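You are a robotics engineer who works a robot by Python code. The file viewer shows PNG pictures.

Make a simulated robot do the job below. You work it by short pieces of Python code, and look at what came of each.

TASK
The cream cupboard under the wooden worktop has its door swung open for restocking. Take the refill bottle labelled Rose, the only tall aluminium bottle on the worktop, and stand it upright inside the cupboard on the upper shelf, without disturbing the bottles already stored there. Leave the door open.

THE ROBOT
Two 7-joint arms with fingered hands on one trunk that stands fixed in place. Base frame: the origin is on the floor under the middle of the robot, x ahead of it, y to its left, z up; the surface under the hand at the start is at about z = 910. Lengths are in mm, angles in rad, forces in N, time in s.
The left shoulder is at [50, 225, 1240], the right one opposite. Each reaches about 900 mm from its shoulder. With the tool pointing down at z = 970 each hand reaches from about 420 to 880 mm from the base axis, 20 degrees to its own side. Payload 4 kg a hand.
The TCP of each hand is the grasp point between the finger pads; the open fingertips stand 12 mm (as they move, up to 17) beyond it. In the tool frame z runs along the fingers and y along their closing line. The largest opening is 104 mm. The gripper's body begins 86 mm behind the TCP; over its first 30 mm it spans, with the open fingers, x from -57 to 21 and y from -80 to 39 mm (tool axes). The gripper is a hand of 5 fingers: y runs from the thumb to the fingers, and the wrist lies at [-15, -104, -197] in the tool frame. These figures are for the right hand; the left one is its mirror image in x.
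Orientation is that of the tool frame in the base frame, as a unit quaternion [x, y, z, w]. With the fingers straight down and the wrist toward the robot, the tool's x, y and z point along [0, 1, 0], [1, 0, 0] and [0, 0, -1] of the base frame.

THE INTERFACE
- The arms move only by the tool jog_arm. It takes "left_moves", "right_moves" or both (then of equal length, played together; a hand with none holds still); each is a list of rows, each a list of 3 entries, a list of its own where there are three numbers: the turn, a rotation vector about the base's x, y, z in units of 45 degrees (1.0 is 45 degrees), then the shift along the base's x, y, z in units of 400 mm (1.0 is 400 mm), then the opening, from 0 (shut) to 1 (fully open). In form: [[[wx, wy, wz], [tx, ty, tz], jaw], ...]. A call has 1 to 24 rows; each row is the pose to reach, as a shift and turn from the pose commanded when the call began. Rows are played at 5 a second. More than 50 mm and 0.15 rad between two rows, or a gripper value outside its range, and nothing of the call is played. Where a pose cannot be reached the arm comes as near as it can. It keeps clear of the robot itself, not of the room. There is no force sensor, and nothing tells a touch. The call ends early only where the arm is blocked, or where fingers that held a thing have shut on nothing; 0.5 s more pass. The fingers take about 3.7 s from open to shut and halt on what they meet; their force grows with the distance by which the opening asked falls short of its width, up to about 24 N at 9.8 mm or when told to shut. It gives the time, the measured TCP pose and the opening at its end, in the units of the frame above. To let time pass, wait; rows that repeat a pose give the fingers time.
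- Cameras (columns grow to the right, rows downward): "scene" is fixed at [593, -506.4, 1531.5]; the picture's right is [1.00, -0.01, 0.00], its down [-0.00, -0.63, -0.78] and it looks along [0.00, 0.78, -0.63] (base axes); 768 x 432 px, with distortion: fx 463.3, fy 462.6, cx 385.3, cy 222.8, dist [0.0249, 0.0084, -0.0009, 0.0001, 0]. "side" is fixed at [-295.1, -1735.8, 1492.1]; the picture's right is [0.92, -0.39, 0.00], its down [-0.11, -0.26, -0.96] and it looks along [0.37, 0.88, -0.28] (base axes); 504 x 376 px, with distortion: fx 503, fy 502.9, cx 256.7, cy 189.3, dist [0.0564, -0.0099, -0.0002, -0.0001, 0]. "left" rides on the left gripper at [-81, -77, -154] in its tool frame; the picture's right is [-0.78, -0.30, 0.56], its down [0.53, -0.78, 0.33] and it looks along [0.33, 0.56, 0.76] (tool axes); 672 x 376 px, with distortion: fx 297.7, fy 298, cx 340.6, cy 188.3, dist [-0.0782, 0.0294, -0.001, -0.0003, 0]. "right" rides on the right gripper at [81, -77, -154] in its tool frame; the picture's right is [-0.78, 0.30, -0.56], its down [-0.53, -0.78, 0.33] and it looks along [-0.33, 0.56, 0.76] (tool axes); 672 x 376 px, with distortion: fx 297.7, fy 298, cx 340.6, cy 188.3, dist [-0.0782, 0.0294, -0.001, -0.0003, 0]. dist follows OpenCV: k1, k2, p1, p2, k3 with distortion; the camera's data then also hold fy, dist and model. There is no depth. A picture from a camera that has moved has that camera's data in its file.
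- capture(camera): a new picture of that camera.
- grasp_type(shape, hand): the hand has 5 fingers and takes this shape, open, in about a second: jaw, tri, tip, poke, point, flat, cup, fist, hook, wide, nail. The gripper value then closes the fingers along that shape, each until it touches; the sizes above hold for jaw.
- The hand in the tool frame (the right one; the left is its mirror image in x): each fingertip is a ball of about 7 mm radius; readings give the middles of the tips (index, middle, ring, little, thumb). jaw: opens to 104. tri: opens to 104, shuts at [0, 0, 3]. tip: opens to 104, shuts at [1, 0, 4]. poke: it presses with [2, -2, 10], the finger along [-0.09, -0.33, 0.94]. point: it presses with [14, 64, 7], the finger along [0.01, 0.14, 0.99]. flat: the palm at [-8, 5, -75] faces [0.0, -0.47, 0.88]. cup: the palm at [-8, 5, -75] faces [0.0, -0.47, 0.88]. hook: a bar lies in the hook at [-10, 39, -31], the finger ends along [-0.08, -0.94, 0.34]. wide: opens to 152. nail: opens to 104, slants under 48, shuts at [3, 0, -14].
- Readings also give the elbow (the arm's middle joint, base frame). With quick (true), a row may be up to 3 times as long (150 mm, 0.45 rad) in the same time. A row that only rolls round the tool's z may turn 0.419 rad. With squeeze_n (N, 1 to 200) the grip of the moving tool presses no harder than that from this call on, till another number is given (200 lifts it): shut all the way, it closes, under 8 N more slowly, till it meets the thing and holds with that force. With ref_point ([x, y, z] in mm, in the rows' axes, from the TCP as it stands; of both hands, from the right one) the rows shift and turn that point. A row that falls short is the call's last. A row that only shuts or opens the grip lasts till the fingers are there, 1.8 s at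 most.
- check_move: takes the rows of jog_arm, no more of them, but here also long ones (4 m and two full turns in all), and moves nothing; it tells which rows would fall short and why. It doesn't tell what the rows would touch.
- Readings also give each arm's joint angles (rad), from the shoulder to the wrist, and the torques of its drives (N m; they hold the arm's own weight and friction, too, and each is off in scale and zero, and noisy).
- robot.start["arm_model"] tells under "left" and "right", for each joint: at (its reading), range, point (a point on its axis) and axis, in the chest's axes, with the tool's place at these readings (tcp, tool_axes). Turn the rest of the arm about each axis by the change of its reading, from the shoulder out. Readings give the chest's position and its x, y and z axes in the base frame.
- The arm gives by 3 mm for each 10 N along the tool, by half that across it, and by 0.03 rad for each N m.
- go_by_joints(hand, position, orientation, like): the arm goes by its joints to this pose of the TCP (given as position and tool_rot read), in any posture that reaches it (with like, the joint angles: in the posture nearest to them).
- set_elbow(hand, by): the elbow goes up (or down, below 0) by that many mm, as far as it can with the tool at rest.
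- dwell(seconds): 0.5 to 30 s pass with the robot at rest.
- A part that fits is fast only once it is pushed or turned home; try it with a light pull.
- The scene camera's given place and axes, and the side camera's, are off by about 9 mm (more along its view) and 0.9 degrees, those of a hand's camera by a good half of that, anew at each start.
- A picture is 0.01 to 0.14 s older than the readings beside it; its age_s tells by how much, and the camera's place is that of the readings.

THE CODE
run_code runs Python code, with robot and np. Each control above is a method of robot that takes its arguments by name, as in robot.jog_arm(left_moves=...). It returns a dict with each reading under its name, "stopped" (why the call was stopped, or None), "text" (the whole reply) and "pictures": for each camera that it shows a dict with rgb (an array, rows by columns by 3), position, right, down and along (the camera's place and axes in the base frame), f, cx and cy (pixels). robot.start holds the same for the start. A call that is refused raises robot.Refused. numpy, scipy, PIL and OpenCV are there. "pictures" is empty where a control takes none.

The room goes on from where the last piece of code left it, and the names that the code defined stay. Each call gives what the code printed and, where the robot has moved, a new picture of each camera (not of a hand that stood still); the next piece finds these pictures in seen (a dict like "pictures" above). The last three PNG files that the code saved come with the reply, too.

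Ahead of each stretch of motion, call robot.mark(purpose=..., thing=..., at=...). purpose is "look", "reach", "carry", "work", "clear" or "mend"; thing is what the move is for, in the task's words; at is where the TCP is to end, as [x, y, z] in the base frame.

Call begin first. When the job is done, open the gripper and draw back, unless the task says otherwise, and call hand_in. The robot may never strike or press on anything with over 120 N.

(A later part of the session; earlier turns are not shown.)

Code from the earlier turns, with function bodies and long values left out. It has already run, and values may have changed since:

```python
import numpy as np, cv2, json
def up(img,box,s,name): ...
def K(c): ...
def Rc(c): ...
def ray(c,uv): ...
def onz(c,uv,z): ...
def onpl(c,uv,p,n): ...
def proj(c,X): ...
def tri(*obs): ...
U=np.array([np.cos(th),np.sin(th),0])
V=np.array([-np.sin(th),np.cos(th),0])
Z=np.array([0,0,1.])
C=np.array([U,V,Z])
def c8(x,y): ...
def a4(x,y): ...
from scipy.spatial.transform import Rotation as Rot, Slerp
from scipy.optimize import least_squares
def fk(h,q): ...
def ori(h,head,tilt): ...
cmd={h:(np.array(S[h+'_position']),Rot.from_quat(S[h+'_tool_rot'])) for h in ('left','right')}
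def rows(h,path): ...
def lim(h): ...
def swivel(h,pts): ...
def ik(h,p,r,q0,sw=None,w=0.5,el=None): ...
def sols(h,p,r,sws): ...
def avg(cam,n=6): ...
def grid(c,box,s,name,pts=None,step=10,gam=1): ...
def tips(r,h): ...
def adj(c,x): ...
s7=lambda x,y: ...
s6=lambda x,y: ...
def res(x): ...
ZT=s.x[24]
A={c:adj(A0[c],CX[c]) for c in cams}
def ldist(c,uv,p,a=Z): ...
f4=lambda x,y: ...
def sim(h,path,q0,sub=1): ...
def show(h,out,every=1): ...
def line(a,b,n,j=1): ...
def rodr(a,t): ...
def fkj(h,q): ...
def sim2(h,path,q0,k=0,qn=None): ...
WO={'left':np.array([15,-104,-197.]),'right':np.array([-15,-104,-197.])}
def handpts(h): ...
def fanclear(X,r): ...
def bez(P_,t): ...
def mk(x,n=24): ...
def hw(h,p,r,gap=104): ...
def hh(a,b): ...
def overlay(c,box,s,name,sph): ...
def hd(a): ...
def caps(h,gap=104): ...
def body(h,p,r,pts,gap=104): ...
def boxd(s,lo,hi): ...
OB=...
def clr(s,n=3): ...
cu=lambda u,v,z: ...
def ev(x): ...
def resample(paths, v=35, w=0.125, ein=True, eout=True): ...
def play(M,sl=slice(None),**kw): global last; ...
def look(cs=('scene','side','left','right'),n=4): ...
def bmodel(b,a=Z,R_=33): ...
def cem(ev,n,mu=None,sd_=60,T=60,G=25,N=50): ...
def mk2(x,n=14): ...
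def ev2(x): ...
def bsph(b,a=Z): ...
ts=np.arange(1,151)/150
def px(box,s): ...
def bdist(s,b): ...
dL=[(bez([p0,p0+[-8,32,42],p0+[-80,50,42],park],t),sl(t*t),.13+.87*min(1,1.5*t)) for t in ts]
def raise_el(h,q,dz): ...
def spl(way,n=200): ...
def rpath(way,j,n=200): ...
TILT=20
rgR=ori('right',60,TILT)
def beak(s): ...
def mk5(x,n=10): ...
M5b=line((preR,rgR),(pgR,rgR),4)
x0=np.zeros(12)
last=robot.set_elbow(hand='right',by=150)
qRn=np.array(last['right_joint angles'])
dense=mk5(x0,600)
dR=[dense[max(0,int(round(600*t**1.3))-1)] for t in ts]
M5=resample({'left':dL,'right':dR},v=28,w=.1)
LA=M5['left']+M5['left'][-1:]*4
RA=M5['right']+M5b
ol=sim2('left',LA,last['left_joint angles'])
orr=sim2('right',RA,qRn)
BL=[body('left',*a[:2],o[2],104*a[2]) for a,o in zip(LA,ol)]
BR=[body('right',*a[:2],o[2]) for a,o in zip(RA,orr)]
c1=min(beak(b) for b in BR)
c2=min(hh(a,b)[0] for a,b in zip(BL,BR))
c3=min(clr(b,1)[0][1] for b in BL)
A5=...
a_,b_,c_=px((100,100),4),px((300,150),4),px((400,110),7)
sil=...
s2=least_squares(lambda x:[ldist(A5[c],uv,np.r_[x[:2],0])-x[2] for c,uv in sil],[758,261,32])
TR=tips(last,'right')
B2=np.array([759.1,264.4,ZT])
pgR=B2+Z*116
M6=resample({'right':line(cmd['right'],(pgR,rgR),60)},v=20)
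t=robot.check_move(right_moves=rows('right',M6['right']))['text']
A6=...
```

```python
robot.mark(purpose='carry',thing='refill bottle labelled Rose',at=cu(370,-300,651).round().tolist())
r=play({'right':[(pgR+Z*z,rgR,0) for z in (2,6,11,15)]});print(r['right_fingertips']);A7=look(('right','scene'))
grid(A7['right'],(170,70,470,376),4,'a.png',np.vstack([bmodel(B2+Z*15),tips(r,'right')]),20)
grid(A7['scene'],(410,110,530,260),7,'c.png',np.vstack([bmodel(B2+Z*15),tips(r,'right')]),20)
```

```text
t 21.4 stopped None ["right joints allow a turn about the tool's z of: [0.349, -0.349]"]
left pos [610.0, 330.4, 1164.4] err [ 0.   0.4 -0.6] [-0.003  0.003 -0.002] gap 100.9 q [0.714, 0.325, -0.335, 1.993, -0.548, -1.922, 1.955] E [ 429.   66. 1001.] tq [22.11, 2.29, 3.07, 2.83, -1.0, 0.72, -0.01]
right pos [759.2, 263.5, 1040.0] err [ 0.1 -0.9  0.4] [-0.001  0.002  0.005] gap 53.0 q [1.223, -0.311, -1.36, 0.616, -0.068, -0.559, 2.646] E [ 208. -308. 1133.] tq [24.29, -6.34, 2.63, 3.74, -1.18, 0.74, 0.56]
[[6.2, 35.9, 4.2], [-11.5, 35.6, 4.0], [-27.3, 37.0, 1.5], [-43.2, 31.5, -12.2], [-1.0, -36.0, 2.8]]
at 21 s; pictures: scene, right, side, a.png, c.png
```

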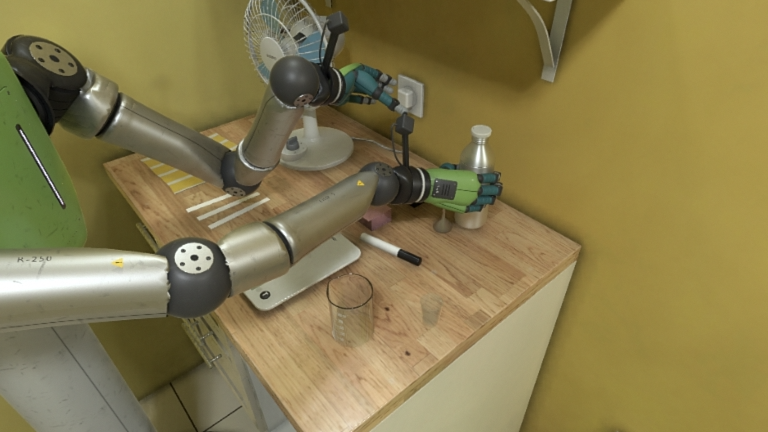

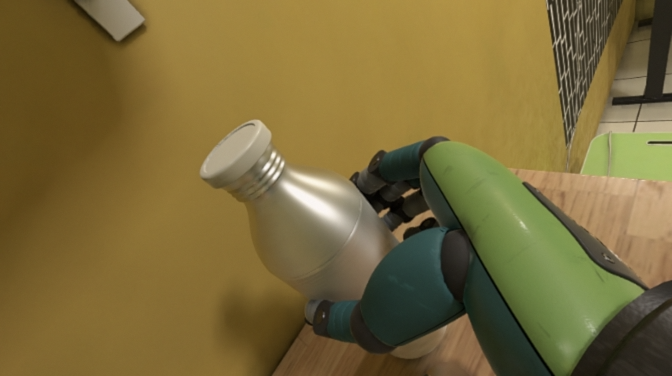

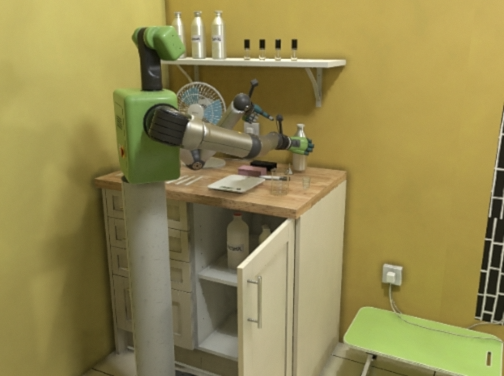

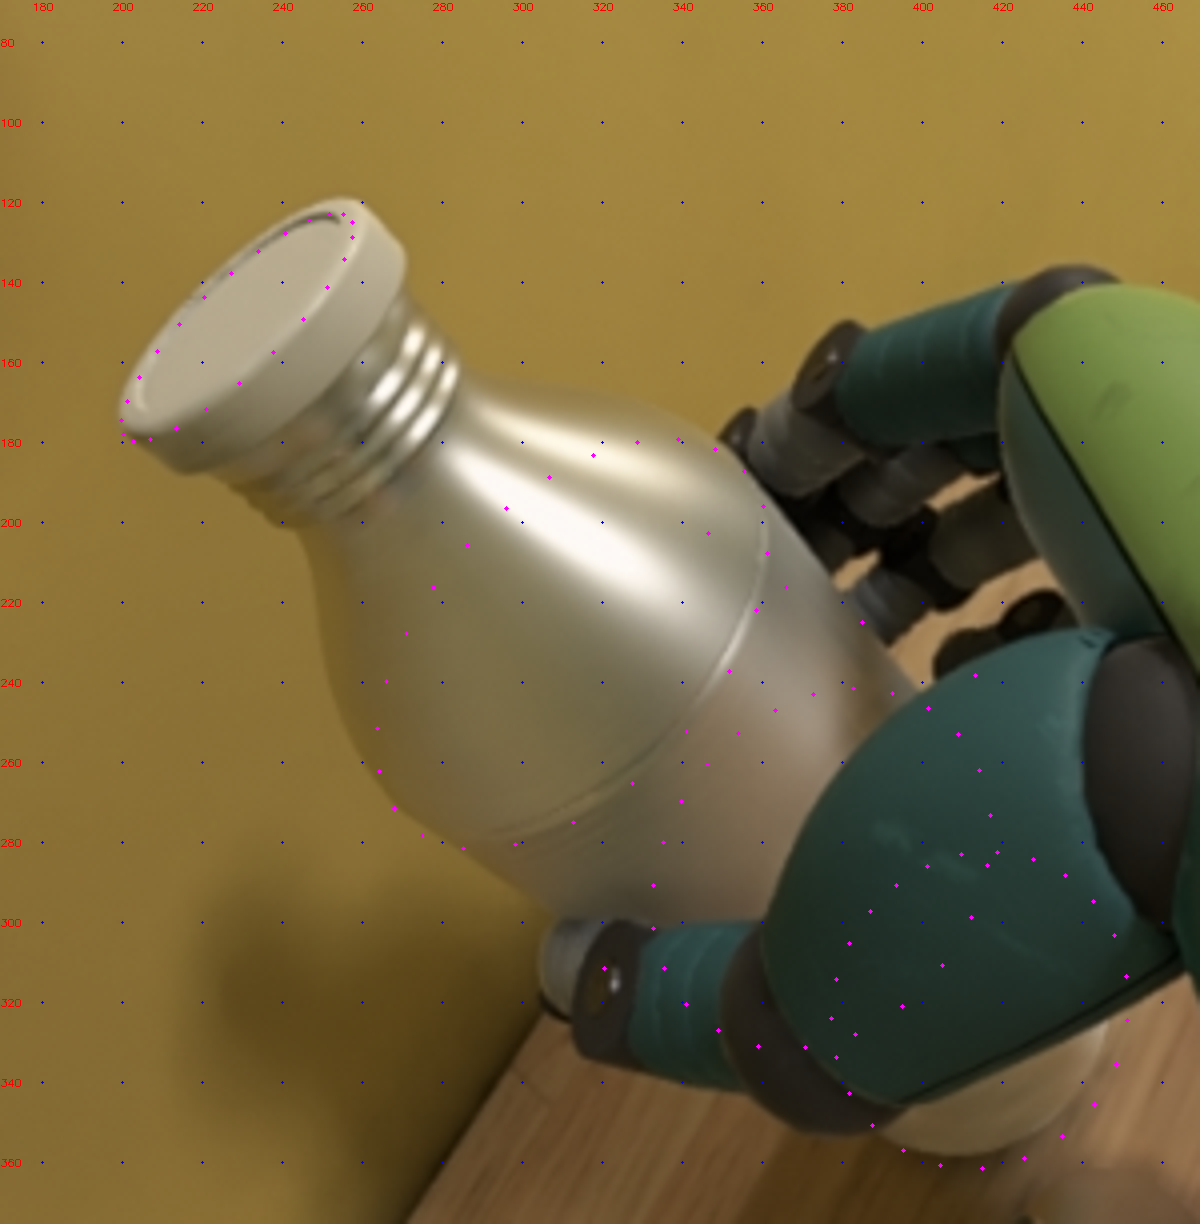

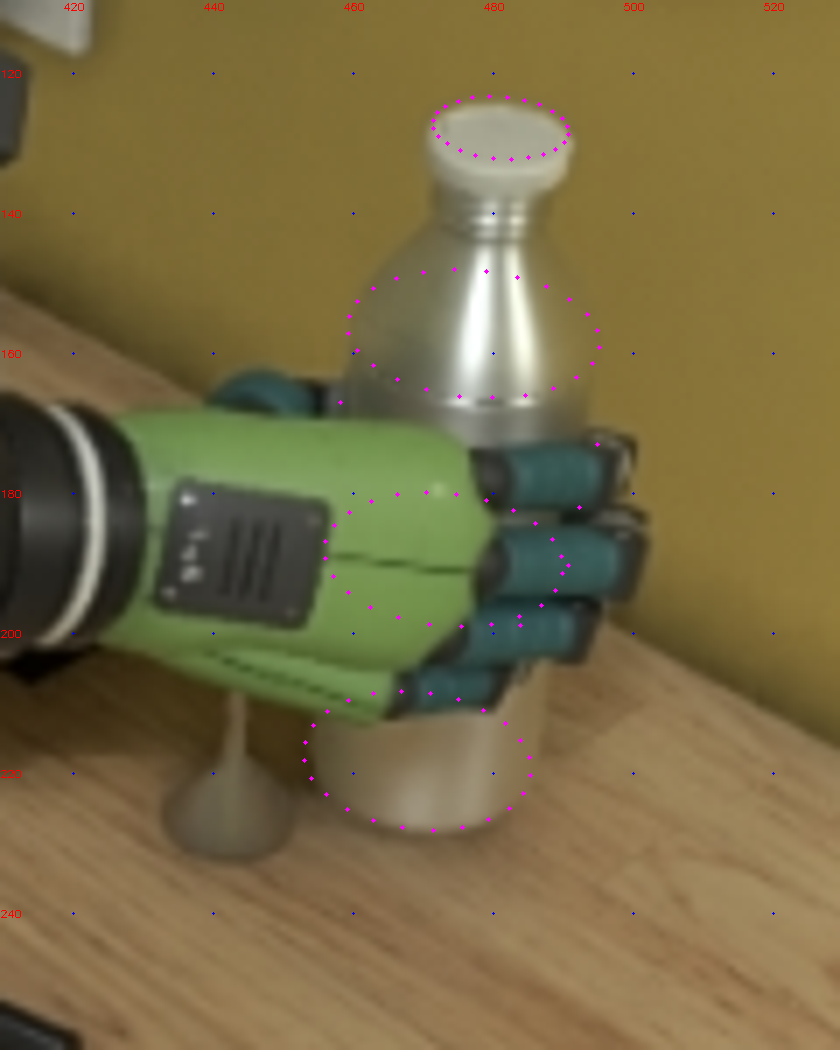

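```python
def capshift(a,b):
    ga,gb=[cv2.cvtColor(x['rgb'],cv2.COLOR_RGB2LAB)[...,2].astype(np.float32) for x in (a,b)]
    out=[]
    for x0,y0,x1,y1 in ((195,115,290,205),):
        wm=np.array([[1,0,x0],[0,1,y0]],np.float32)
        try: cc,wm=cv2.findTransformECC(ga[y0:y1,x0:x1],gb,wm,cv2.MOTION_TRANSLATION);out.append((round(cc,3),(wm[:,2]-[x0,y0]).round(2)))
        except Exception as e: out.append(None)
    return out
last=robot.dwell(seconds=1.5);print(last['right_finger_gap'],last['right_fingertips'],last['right_joint torques'])
A8=look(('right','scene','side'))
print(capshift(A6['right'],A7['right']),capshift(A7['right'],A8['right']))
d=np.abs(A8['right']['rgb'].astype(int)-A7['right']['rgb']).clip(0,40)*6
up(d.astype(np.uint8),(170,70,470,376),3,'a.png')
edges=[cu(289,v,540) for v in range(-20,-400,-20)]+[cu(u,-19,540) for u in range(289,500,20)]+[cu(285,-15,z) for z in range(190,870,30)]
grid(A8['scene'],(170,310,320,432),8,'b.png',edges,10,.7)
grid(A8['side'],(180,195,305,365),7,'c.png',edges,10,.7)
```

```text
53.0 [[6.2, 35.9, 4.2], [-11.4, 36.8, 4.0], [-27.3, 37.0, 1.5], [-43.2, 31.5, -12.2], [-1.0, -36.0, 2.8]] [23.9, -5.68, 2.67, 4.75, -1.15, 0.65, 0.53]
[(0.996, array([1.73, 1.52]))] [(1.0, array([ 0.04, -0.03]))]
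at 23 s; pictures: scene, side, a.png, b.png, c.png
```

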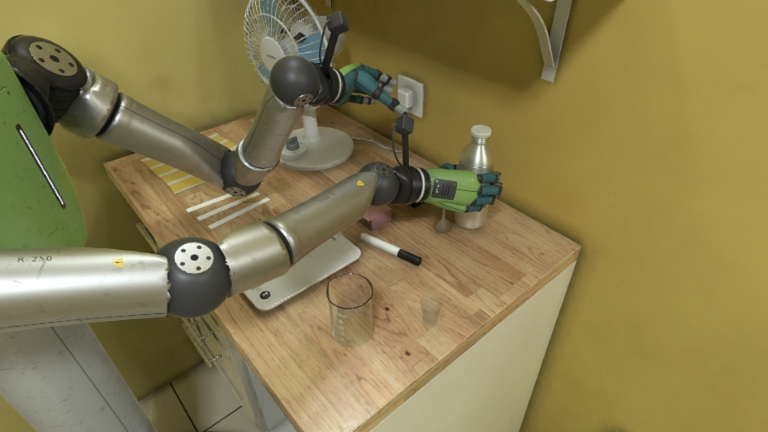

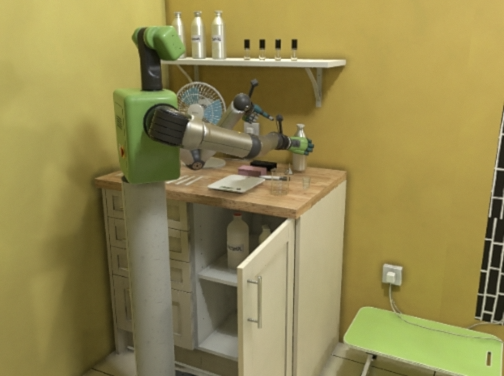

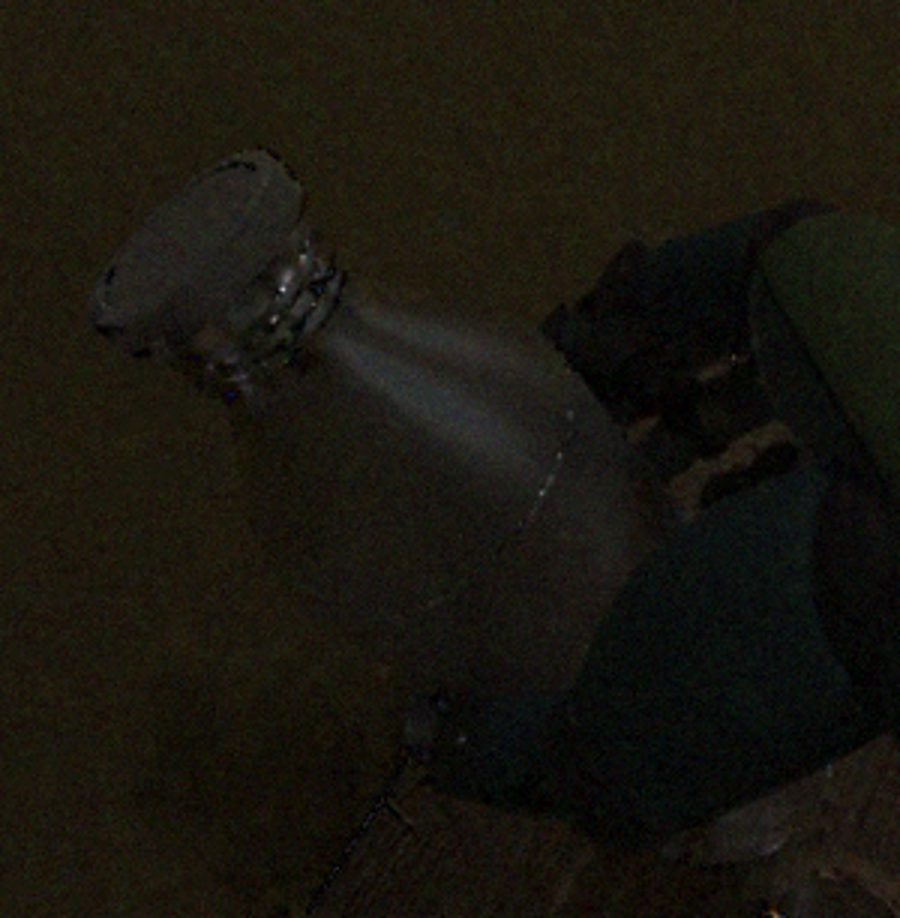

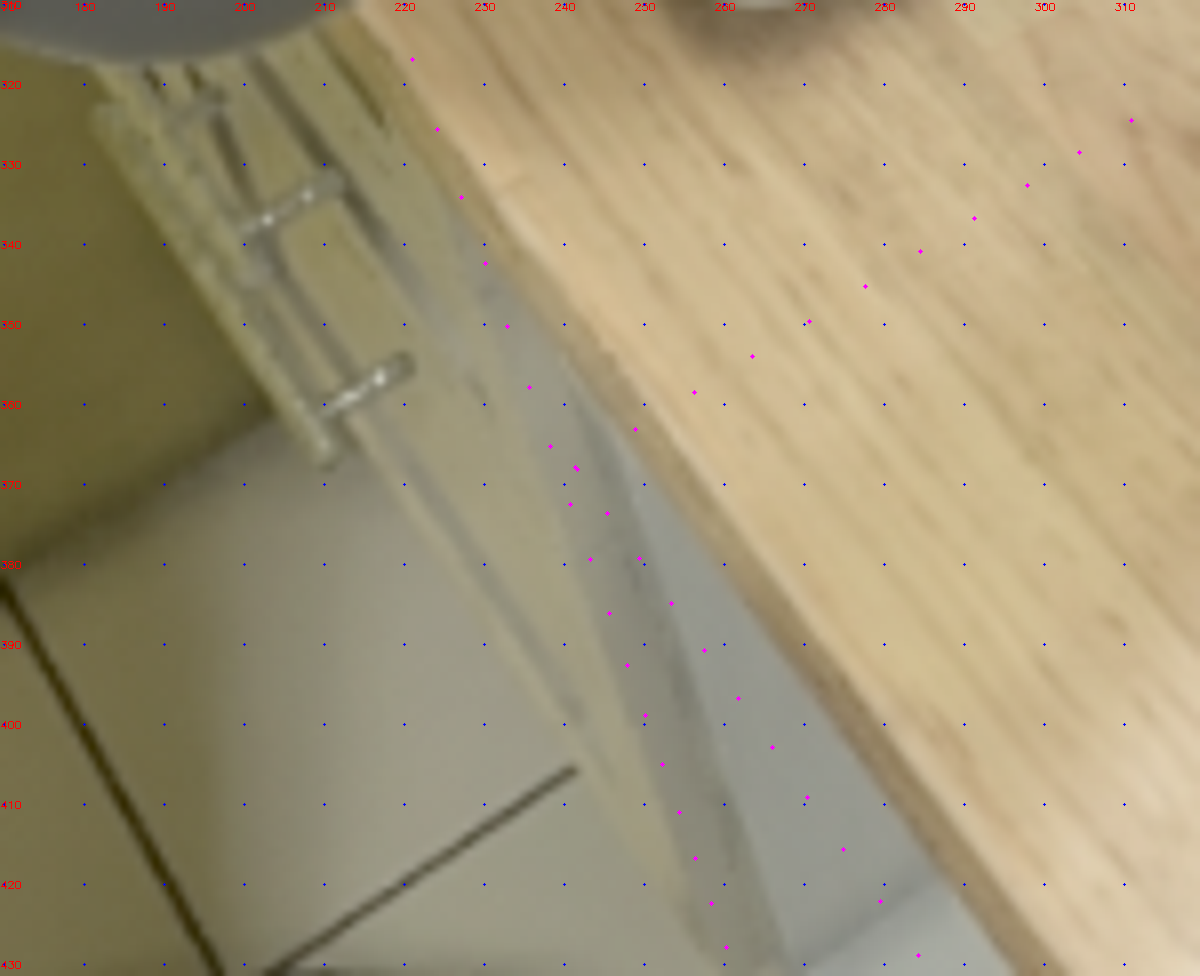

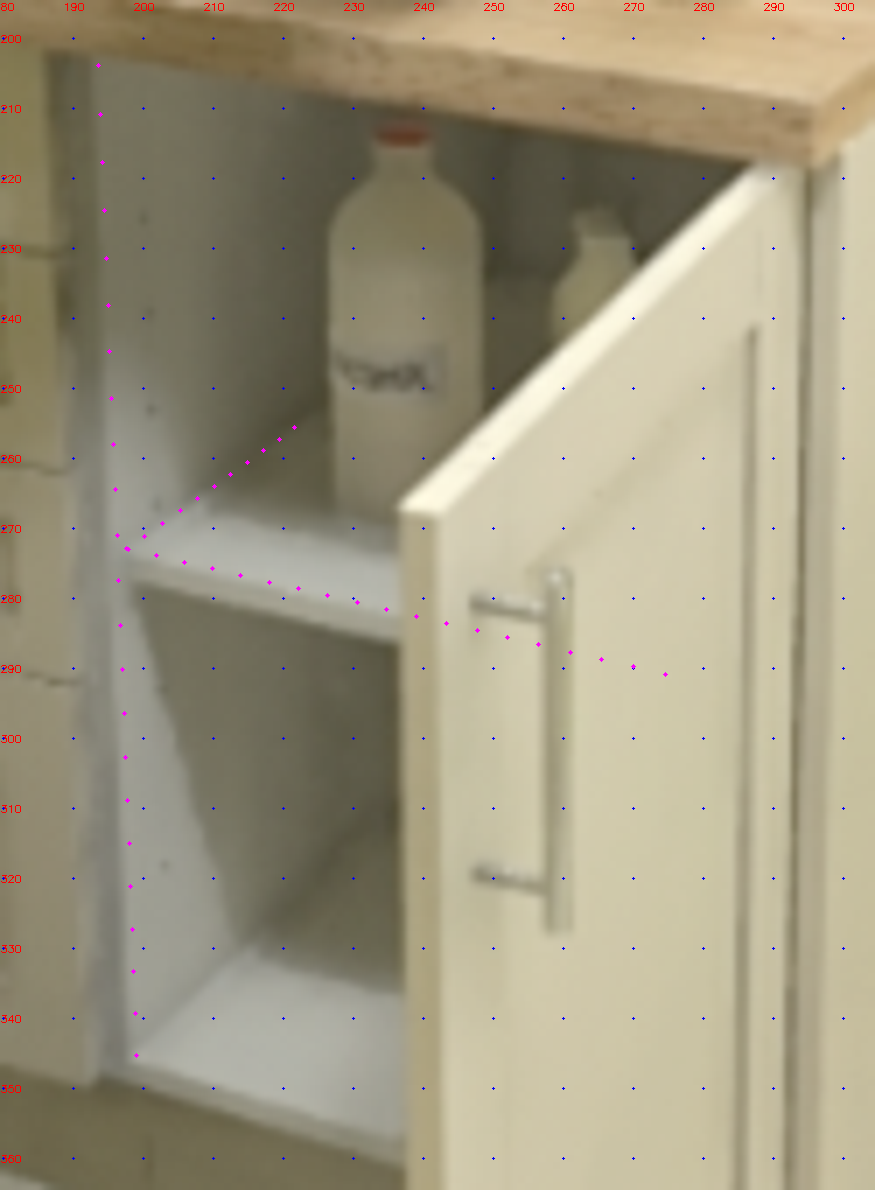

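```python
sd=A['side']
print('door',[(C@onz(sd,c8(*p),872)).round() for p in ((540,700),(950,308))])
OB['shelf']=([292,-470,510],[870,0,535])
def rpath(way,j,n=300): return [(cu(*w[:3]),ori('right',w[3],TILT),j) for w in spl(way,n)]
g=C@cmd['right'][0]
way=[[*g,60],[g[0],g[1]-12,1105,60],[670,-318,1150,64],[540,-325,1160,76],[400,-330,1160,88],[270,-338,1158,97],[175,-342,1120,100],[160,-338,1020,97],[160,-305,910,76],[165,-295,790,68],[172,-295,700,66]]
dense=rpath(way,0,400)
M7=resample({'right':dense},v=30,w=.08);print(len(M7['right']))
o=sim2('right',M7['right'],last['right_joint angles']);bL0=body('left',*cmd['left'],fk('left',last['left_joint angles'])[2])
for i in range(0,len(o),2):
    p,r_,_=M7['right'][i];br=body('right',p,r_,o[i][2],58);bs=bsph(p-Z*117)
    print(i,(C@p).round(),o[i][0].round(2),round(o[i][1]),(C@o[i][2][3]).round(),clr(br,2),clr(bs,2),hh(br,bL0)[0])
print(robot.check_move(right_moves=rows('right',M7['right'][1::2]))['text'])
```

```text
door [array([-202., -487.,  872.]), array([ 242., -455.,  872.])]
38
0 [ 749. -293. 1050.] [ 1.24 -0.31 -1.35  0.63 -0.05 -0.57  2.63] 0 [ 210. -310. 1137.] [('funnel', 67), ('beaker', 76)] [('funnel', -3), ('top', 21)] 46.9
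2 [ 735. -302. 1096.] [ 1.29 -0.2  -1.34  0.83  0.08 -0.67  2.52] 0 [ 199. -348. 1150.] [('wall', 102), ('beaker', 105)] [('funnel', 17), ('top', 67)] 72.4
4 [ 691. -312. 1132.] [ 1.31 -0.01 -1.32  1.15  0.19 -0.78  2.46] 0 [ 166. -405. 1154.] [('wshelf', 121), ('beaker', 129)] [('funnel', 53), ('top', 103)] 76.1
6 [ 636. -319. 1149.] [ 1.31  0.17 -1.32  1.44  0.27 -0.83  2.41] 0 [ 123. -453. 1154.] [('beaker', 146), ('wshelf', 154)] [('funnel', 75), ('top', 120)] 76.5
8 [ 578. -323. 1156.] [ 1.3   0.35 -1.32  1.66  0.35 -0.81  2.37] 0 [  74. -491. 1156.] [('beaker', 140), ('funnel', 192)] [('funnel', 110), ('beaker', 115)] 107.8
10 [ 519. -325. 1159.] [ 1.3   0.52 -1.33  1.85  0.43 -0.75  2.33] 0 [  21. -520. 1162.] [('beaker', 129), ('top', 206)] [('beaker', 65), ('scale', 118)] 126.0
12 [ 461. -328. 1160.] [ 1.31  0.7  -1.34  2.01  0.53 -0.65  2.28] 0 [ -36. -540. 1171.] [('beaker', 116), ('top', 207)] [('beaker', 40), ('scale', 119)] 133.4
14 [ 402. -330. 1160.] [ 1.33  0.88 -1.38  2.14  0.63 -0.53  2.2 ] 0 [ -97. -550. 1186.] [('beaker', 113), ('top', 207)] [('beaker', 37), ('scale', 120)] 156.0
16 [ 344. -334. 1159.] [ 1.39  1.06 -1.46  2.25  0.78 -0.38  2.08] 0 [-160. -549. 1208.] [('beaker', 112), ('top', 206)] [('beaker', 39), ('scale', 119)] 193.0
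18 [ 286. -337. 1154.] [ 1.54  1.25 -1.66  2.33  1.07 -0.22  1.79] 0 [-222. -535. 1235.] [('beaker', 124), ('top', 201)] [('beaker', 59), ('scale', 116)] 223.6
20 [ 229. -340. 1139.] [ 1.67  1.44 -1.86  2.39  1.92 -0.16  0.86] 0 [-282. -508. 1241.] [('beaker', 144), ('top', 186)] [('beaker', 106), ('top', 111)] 263.8
22 [ 184. -341. 1104.] [ 1.46  1.59 -1.79  2.42  2.57 -0.19  0.05] 0 [-325. -479. 1234.] [('top', 157), ('beaker', 161)] [('top', 84), ('scale', 118)] 308.6
24 [ 166. -337. 1049.] [ 1.69  1.6  -2.24  2.39  2.86 -0.17 -0.8 ] 106 [-329. -475. 1229.] [('top', 114), ('door', 143)] [('top', 55), ('door', 99)] 338.0
26 [ 161. -328.  991.] [ 1.09  1.53 -1.77  2.3   2.86 -0.19 -1.8 ] 251 [-310. -489. 1222.] [('top', 72), ('door', 93)] [('top', 52), ('rail', 86)] 338.0
28 [ 161. -315.  934.] [-0.6   1.06 -0.25  2.34  2.86  0.05 -0.95] 31 [-367. -380. 1083.] [('top', 50), ('door', 55)] [('top', 52), ('rail', 86)] 338.0
30 [ 162. -305.  876.] [-0.64  0.8  -0.29  2.22  2.78  0.04 -1.02] 0 [-369. -306. 1029.] [('top', 47), ('door', 55)] [('top', 51), ('rail', 85)] 338.0
32 [ 164. -299.  818.] [-0.65  0.59 -0.29  2.06  2.71 -0.06 -1.1 ] 0 [-354. -243.  993.] [('door', 65), ('top', 69)] [('top', 52), ('rail', 83)] 338.0
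34 [ 168. -296.  760.] [-0.62  0.42 -0.27  1.86  2.66 -0.18 -1.17] 0 [-327. -197.  967.] [('door', 71), ('top', 112)] [('top', 68), ('rail', 95)] 338.0
36 [ 171. -295.  710.] [-0.57  0.3  -0.24  1.67  2.65 -0.3  -1.23] 0 [-297. -173.  947.] [('door', 74), ('sideR', 140)] [('top', 96), ('shelf', 108)] 338.0
right hand would fall short: row 13, 14, 15, 16, 17, 18, 19 (row 13: joint 3, 5 at its end (1 is at the shoulder); short by 37.0 mm and 0.052 rad; another posture of the arm reaches the last pose)
right fingertips at the last pose, as now bent (base frame): [[357.0, -125.0, 705.0], [356.0, -130.0, 689.0], [351.0, -138.0, 674.0], [341.0, -152.0, 664.0], [290.0, -99.0, 699.0]]
at 23 s; pictures: scene, side
```

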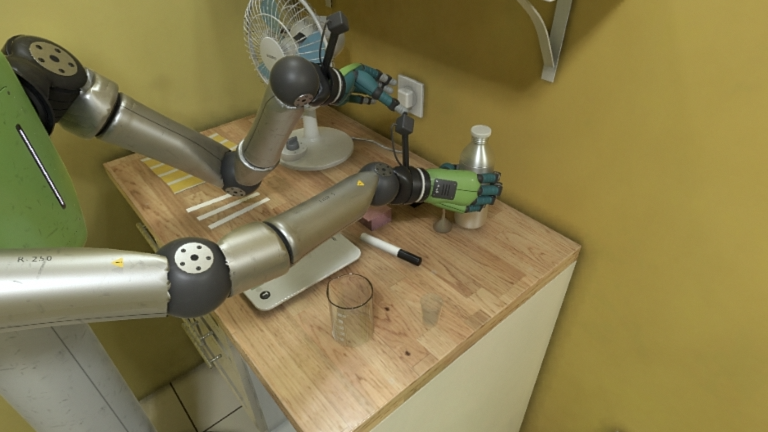

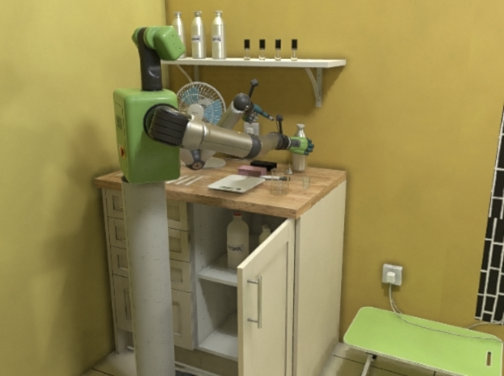

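```python
k=int(np.argmin([abs((C@d[0])[0]-520) for d in dense]))
M7=resample({'right':dense[:k+1]},v=26,w=.08);o=sim2('right',M7['right'],last['right_joint angles']);print(len(o))
rest=dense[k+1::10]+rpath([[172,-295,700,66],[250,-295,675,66],[390,-295,672,66],[390,-295,644,66]],0,9)
for dz in (-110,-150):
    q=raise_el('right',o[-1][0],dz);o2=sim2('right',rest,q);print(dz)
    for i in range(0,len(o2),3):
        p,r_,_=rest[i];br=body('right',p,r_,o2[i][2],58)
        print(i,(C@p).round(),o2[i][0].round(2),round(o2[i][1]),(C@o2[i][2][3]).round(),clr(br,2))
```

```text
14
-110
0 [ 517. -326. 1159.] [ 0.93  0.35 -0.86  1.86  0.49 -0.93  1.84] 0 [  33. -464. 1051.] [('beaker', 129), ('door', 133)]
3 [ 434. -329. 1160.] [ 0.87  0.59 -0.81  2.07  0.72 -0.85  1.76] 0 [ -46. -497. 1059.] [('beaker', 113), ('door', 141)]
6 [ 354. -333. 1159.] [ 0.8   0.86 -0.76  2.23  0.99 -0.72  1.63] 0 [-135. -517. 1084.] [('beaker', 112), ('door', 167)]
9 [ 280. -337. 1153.] [ 0.71  1.15 -0.72  2.34  1.31 -0.52  1.41] 0 [-226. -516. 1132.] [('beaker', 126), ('top', 200)]
12 [ 220. -340. 1134.] [ 0.54  1.43 -0.69  2.4   1.81 -0.3   0.91] 0 [-297. -495. 1194.] [('beaker', 148), ('top', 182)]
15 [ 181. -341. 1098.] [ 0.31  1.61 -0.68  2.42  2.82 -0.18 -0.21] 0 [-324. -480. 1245.] [('top', 153), ('beaker', 161)]
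18 [ 165. -337. 1043.] [ 0.91  1.59 -1.48  2.37  2.86 -0.18 -0.98] 146 [-326. -478. 1233.] [('top', 111), ('door', 138)]
21 [ 161. -325.  979.] [-0.47  1.4  -0.22  2.32  2.86 -0.13 -1.4 ] 234 [-328. -471. 1190.] [('top', 66), ('door', 84)]
24 [ 161. -309.  904.] [-0.62  0.92 -0.29  2.28  2.76  0.06 -0.91] 0 [-370. -343. 1053.] [('top', 47), ('door', 50)]
27 [ 165. -298.  803.] [-0.65  0.53 -0.28  2.01  2.62 -0.09 -1.05] 0 [-348. -227.  985.] [('door', 67), ('top', 80)]
30 [ 200. -295.  692.] [-0.49  0.23 -0.24  1.57  2.56 -0.31 -1.19] 0 [-266. -167.  929.] [('door', 74), ('sideR', 121)]
33 [ 295. -295.  676.] [-0.27  0.11 -0.32  1.38  2.53 -0.25 -1.22] 0 [-185. -178.  899.] [('door', 74), ('sideR', 88)]
36 [ 371. -295.  659.] [-0.09 -0.03 -0.3   1.14  2.51 -0.27 -1.28] 0 [-106. -182.  890.] [('top', 60), ('rail', 61)]
-150
0 [ 517. -326. 1159.] [ 0.79  0.21 -0.66  1.86  0.47 -1.02  1.63] 0 [  47. -418. 1010.] [('door', 95), ('beaker', 129)]
3 [ 434. -329. 1160.] [ 0.71  0.43 -0.59  2.07  0.73 -1.01  1.54] 0 [ -25. -451. 1006.] [('door', 88), ('beaker', 113)]
6 [ 354. -333. 1159.] [ 0.6   0.65 -0.48  2.23  1.01 -0.94  1.44] 0 [-107. -473. 1016.] [('door', 98), ('beaker', 112)]
9 [ 280. -337. 1153.] [ 0.42  0.88 -0.32  2.34  1.3  -0.83  1.27] 0 [-196. -477. 1039.] [('door', 121), ('beaker', 126)]
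12 [ 220. -340. 1134.] [ 0.09  1.06 -0.07  2.4   1.58 -0.71  1.01] 0 [-278. -458. 1069.] [('beaker', 148), ('door', 168)]
15 [ 181. -341. 1098.] [-0.27  1.02  0.17  2.42  1.73 -0.7   0.74] 0 [-324. -413. 1061.] [('top', 153), ('beaker', 161)]
18 [ 165. -337. 1043.] [-0.46  0.9   0.2   2.4   1.69 -0.68  0.56] 0 [-346. -365. 1039.] [('top', 111), ('door', 138)]
21 [ 161. -325.  979.] [-0.6   0.76  0.11  2.38  1.51 -0.54  0.48] 0 [-361. -306. 1021.] [('top', 66), ('door', 84)]
24 [ 161. -309.  904.] [-0.7   0.57 -0.04  2.28  1.35 -0.36  0.35] 0 [-362. -233. 1001.] [('top', 47), ('door', 50)]
27 [ 165. -298.  803.] [-0.69  0.33 -0.12  2.01  1.78 -0.28 -0.33] 0 [-329. -162.  972.] [('door', 67), ('top', 80)]
30 [ 200. -295.  692.] [-0.52 -0.    0.01  1.57  1.96 -0.5  -0.8 ] 0 [-227. -102.  926.] [('door', 74), ('sideR', 121)]
33 [ 295. -295.  676.] [-0.31 -0.09 -0.06  1.38  1.91 -0.42 -0.82] 0 [-153. -122.  902.] [('door', 74), ('sideR', 88)]
36 [ 371. -295.  659.] [-0.12 -0.2  -0.02  1.14  1.92 -0.41 -0.95] 0 [ -77. -136.  897.] [('top', 60), ('rail', 61)]
at 23 s; pictures: none, as the robot has not moved
```

```python
t=robot.check_move(right_moves=rows('right',M7['right']))['text'];print(t[:25])
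if t.startswith('every'):
    r=play(M7)
    if r['stopped'] is None and r['right_finger_gap']>51:
        last=robot.set_elbow(hand='right',by=round(998-r['right_elbow'][2]))
        print({k:v for k,v in last.items() if k.startswith('right') or k=='stopped'})
    A9=look(('right','scene','side'));print(capshift(A8['right'],A9['right']))
    b=np.array(last['right_position'])-Z*117
    grid(A9['right'],(170,70,470,376),3,'a.png',bmodel(b),20)
    grid(A9['scene'],(320,80,470,280),5,'c.png',bmodel(b),20)
```

```text
every row is in reach
rig
t 26.2 stopped None ["right joints allow a turn about the tool's z of: [2.618, -6.283]"]
left pos [609.9, 330.4, 1164.5] err [-0.1  0.4 -0.5] [-0.001  0.    -0.004] gap 100.9 q [0.712, 0.325, -0.333, 1.993, -0.548, -1.922, 1.955] E [ 429.   66. 1001.] tq [22.72, 2.06, 2.97, 2.64, -1.05, 0.69, 0.0]
right pos [606.3, 84.3, 1158.9] err [-0.2 -4.4 -0. ] [-0.004  0.002  0.   ] gap 53.0 q [1.342, 0.538, -1.372, 1.857, 0.433, -0.73, 2.374] E [  20. -525. 1174.] tq [20.98, -1.46, 9.01, 1.7, -1.29, 1.24, 0.6]
{'stopped': None, 'right_position': [606.5, 84.7, 1158.6], 'right_tool_rot': [0.64, 0.514, 0.444, -0.359], 'right_finger_gap': 53.0, 'right_shape': 'jaw', 'right_fingertips': [[4.7, 36.2, 4.0], [-11.0, 35.5, 3.9], [-28.2, 36.0, -0.1], [-43.2, 31.5, -12.2], [-1.2, -35.8, 2.5]], 'right_joint angles': [0.775, 0.182, -0.625, 1.855, 0.468, -1.044, 1.583], 'right_joint torques': [19.73, -3.2, 4.09, 6.14, -0.51, 2.17, 0.62], 'right_elbow': [305.4, -276.8, 1003.5]}
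[(0.972, array([0.48, 0.7 ]))]
at 28 s; pictures: scene, right, side, a.png, c.png
```

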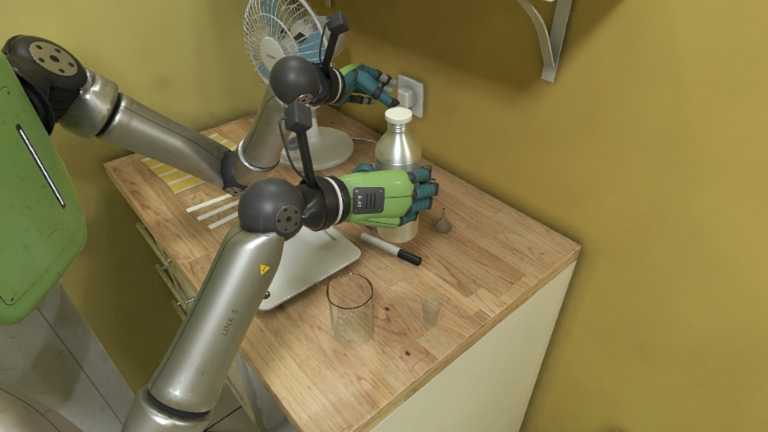

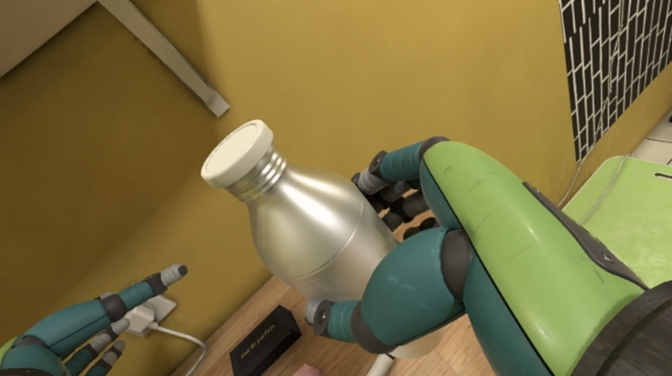

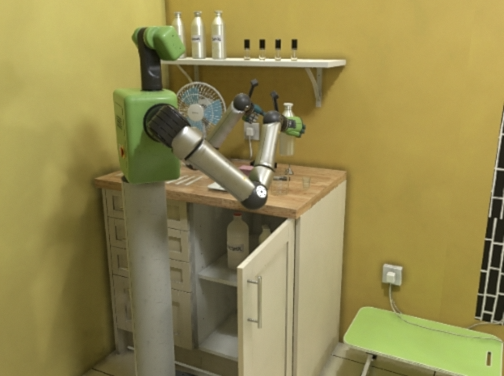

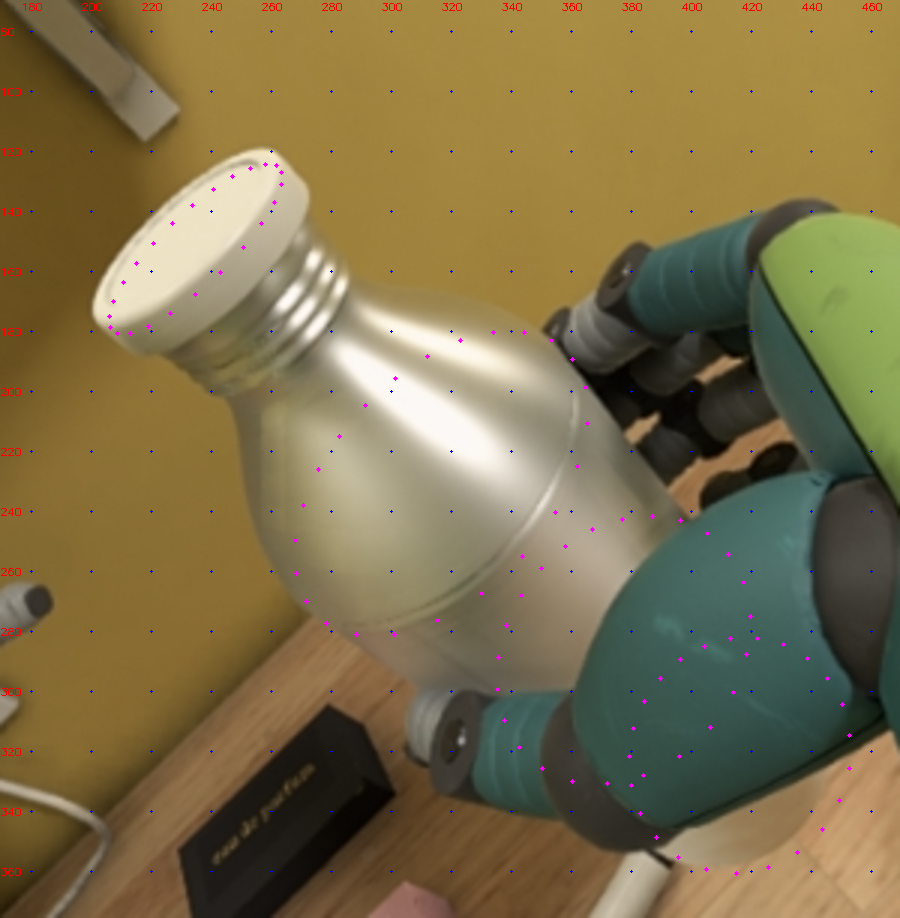

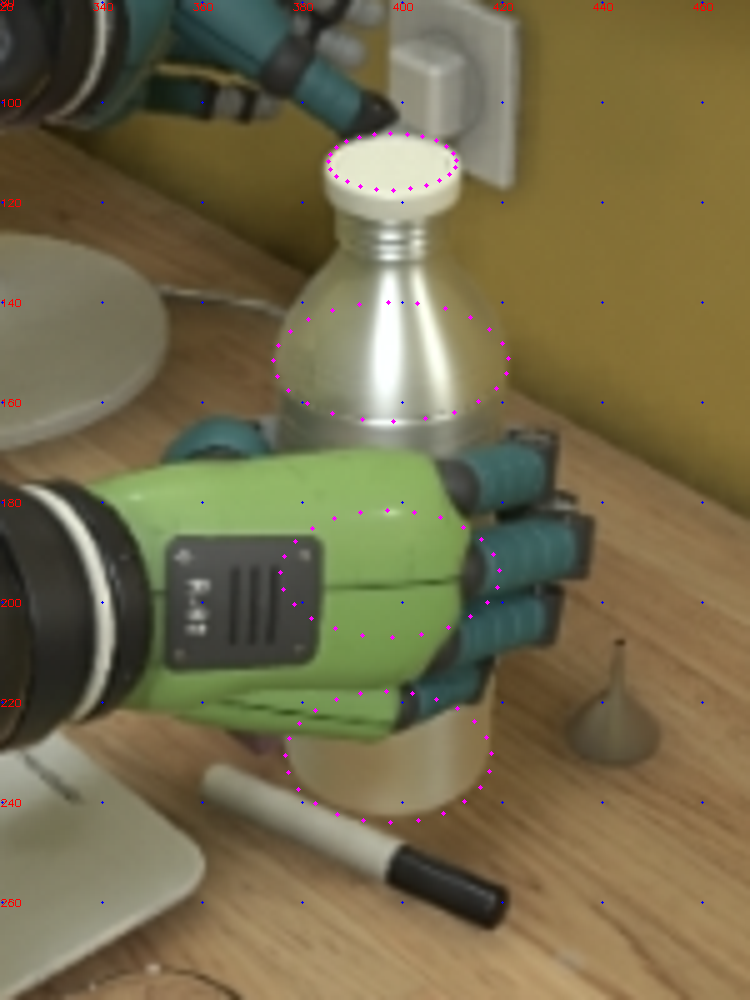

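```python
k2=int(np.argmin([abs(d[0][2]-735) for d in dense]))
M8=resample({'right':dense[k+1:k2+1]},v=33,w=.09);o=sim2('right',M8['right'],last['right_joint angles']);print(len(o))
cs=[(clr(body('right',p,r_,x[2],58),1)[0],clr(bsph(p-Z*117),1)[0]) for (p,r_,_),x in zip(M8['right'],o)]
m=min(min(a[1],b[1]) for a,b in cs);print(m,max(x[1] for x in o),np.abs(np.diff([x[0] for x in o],axis=0)).max(0),o[-1][0])
t=robot.check_move(right_moves=rows('right',M8['right']))['text'];print(t[:25])
if t.startswith('every') and m>30:
    r=play(M8);A10=look(('right','scene','side'));print(capshift(A8['right'],A10['right']))
    edges=[cu(300,v,530) for v in range(-20,-470,-20)]+[cu(u,-10,530) for u in range(300,800,20)]+[cu(295,v,z) for z in range(190,870,30) for v in (-10,-462)]
    grid(A10['right'],(0,0,672,376),2,'a.png',edges,20,.7)
    grid(A10['side'],(130,150,320,330),5,'b.png',None,20,.8)
```

```text
24
37 2.2303983498420135e-06 [0.204 0.108 0.149 0.112 0.151 0.084 0.232] [-0.635  0.071  0.008  1.769  1.884 -0.482 -0.633]
every row is in reach
rig
t 32.9 stopped None ["right joints allow a turn about the tool's z of: [0.175, -2.793]"]
left pos [609.9, 330.3, 1164.5] err [-0.1  0.3 -0.5] [-0.001  0.    -0.001] gap 100.9 q [0.714, 0.325, -0.333, 1.993, -0.548, -1.922, 1.955] E [ 429.   66. 1001.] tq [22.03, 2.16, 3.11, 2.83, -0.96, 0.75, -0.01]
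right pos [322.0, -117.5, 736.5] err [ 1.7 -2.4  0.4] [0.004 0.003 0.002] gap 53.0 q [-0.634, 0.126, -0.031, 1.772, 1.953, -0.436, -0.654] E [-281. -113.  947.] tq [-1.29, 0.2, -1.5, 9.04, 0.77, -0.86, 0.58]
[None]
at 33 s; pictures: scene, right, side, a.png, b.png
```

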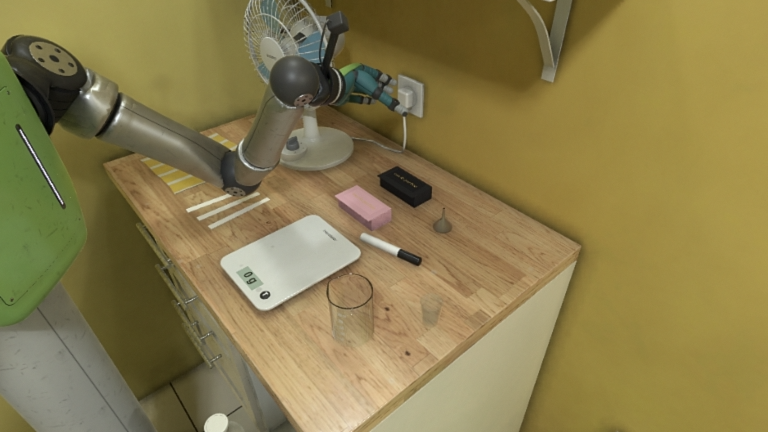

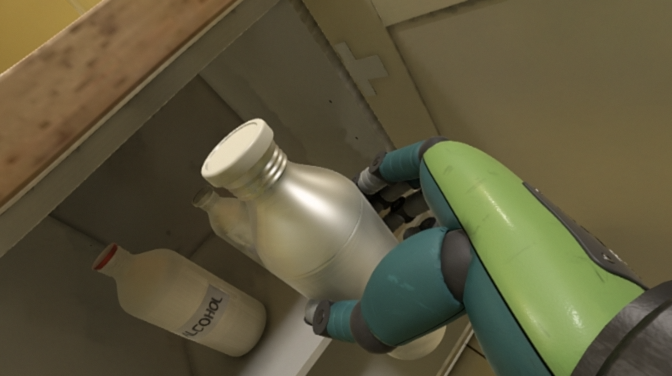

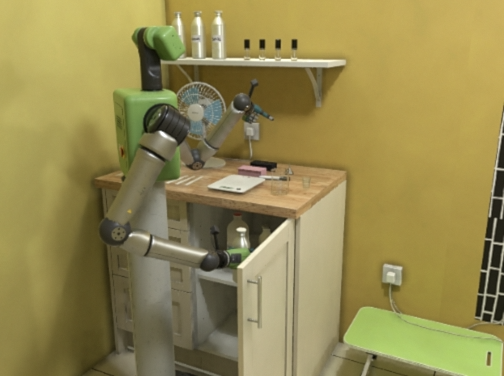

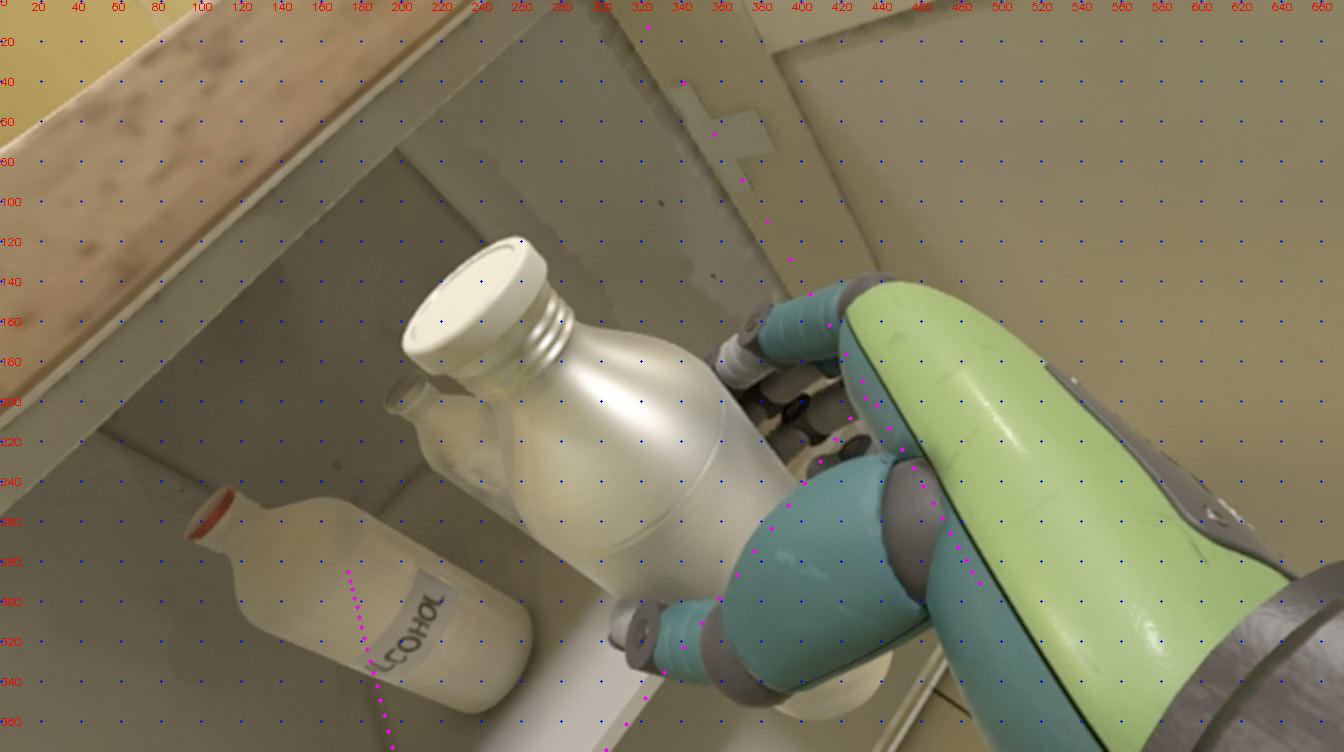

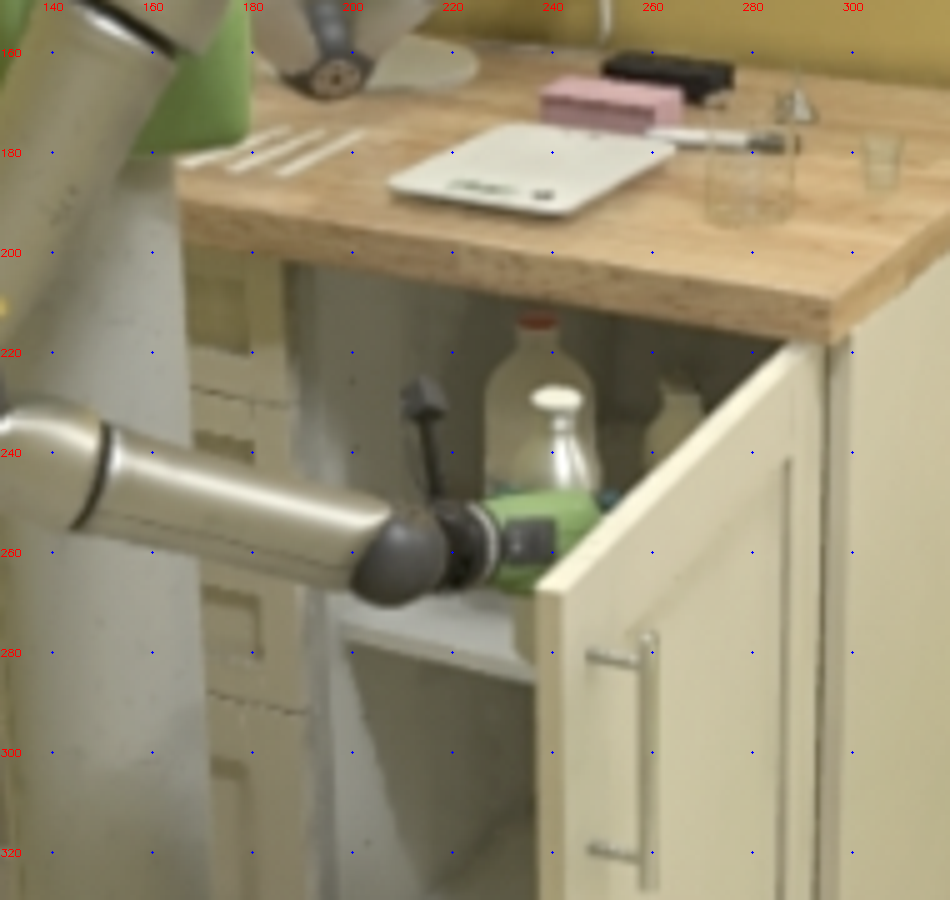

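```python
R10=A10['right'];sd=A8['side']
s_=px((180,195),7)
X,e=tri((R10,(105,256.3)),(sd,s_(403,131)));print('big cap',C@X,e)
X2,e=tri((R10,(201.5,196)),(sd,s_(600,215)));print('small cap',C@X2,e)
def lfit(obs,x0,axis='v'):
    a={'v':V,'u':U,'z':Z}[axis];mkp={'v':lambda x:cu(x[0],0,x[1]),'u':lambda x:cu(0,x[0],x[1]),'z':lambda x:cu(x[0],x[1],0)}[axis]
    def f(x):
        o_=[]
        for c,uv in obs:
            o,d=ray(c,uv);n=np.cross(d,a);o_.append((mkp(x)-o)@n/np.linalg.norm(n))
        return o_
    s=least_squares(f,x0);return s.x.round(1),s.fun.round(1)
grid(R10,(150,150,360,376),5,'a.png',None,10,.6)
grid(R10,(180,0,460,200),4,'b.png',None,20,.7)
pR,rR=np.array(last['right_position']),Rot.from_quat(last['right_tool_rot'])
print('side check cap',proj(A10['side'],pR+Z*92),(130+556/5-.5,150+397/5-.5),'wrist',proj(A10['side'],pR+rR.apply(WO['right'])),(130+396/5-.5,150+556/5-.5))
print('rail lower edge',[C@onpl(R10,p,U*290,U) for p in ((100,175),(200,71),(20,240))])
print('worktop lower edge',[C@onpl(R10,p,U*247,U) for p in ((100,118),(200,33))],'upper',C@onpl(R10,(50,43),U*247,U))
```

```text
big cap [ 459.598 -121.324  770.56 ] [1.2, 1.2]
small cap [ 473.66  -249.718  730.061] [2.3, 2.3]
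side check cap [[240.972 228.884]] (240.7, 228.9) wrist [[208.024 260.498]] (208.7, 260.7)
rail lower edge [array([ 290.   , -234.354,  848.638]), array([ 290.   , -337.713,  852.924]), array([ 290.   , -173.18 ,  853.151])]
worktop lower edge [array([ 247.   , -268.716,  872.153]), array([ 247.   , -345.774,  870.677])] upper [ 247.    -283.111  909.406]
at 33 s; pictures: a.png, b.png
```

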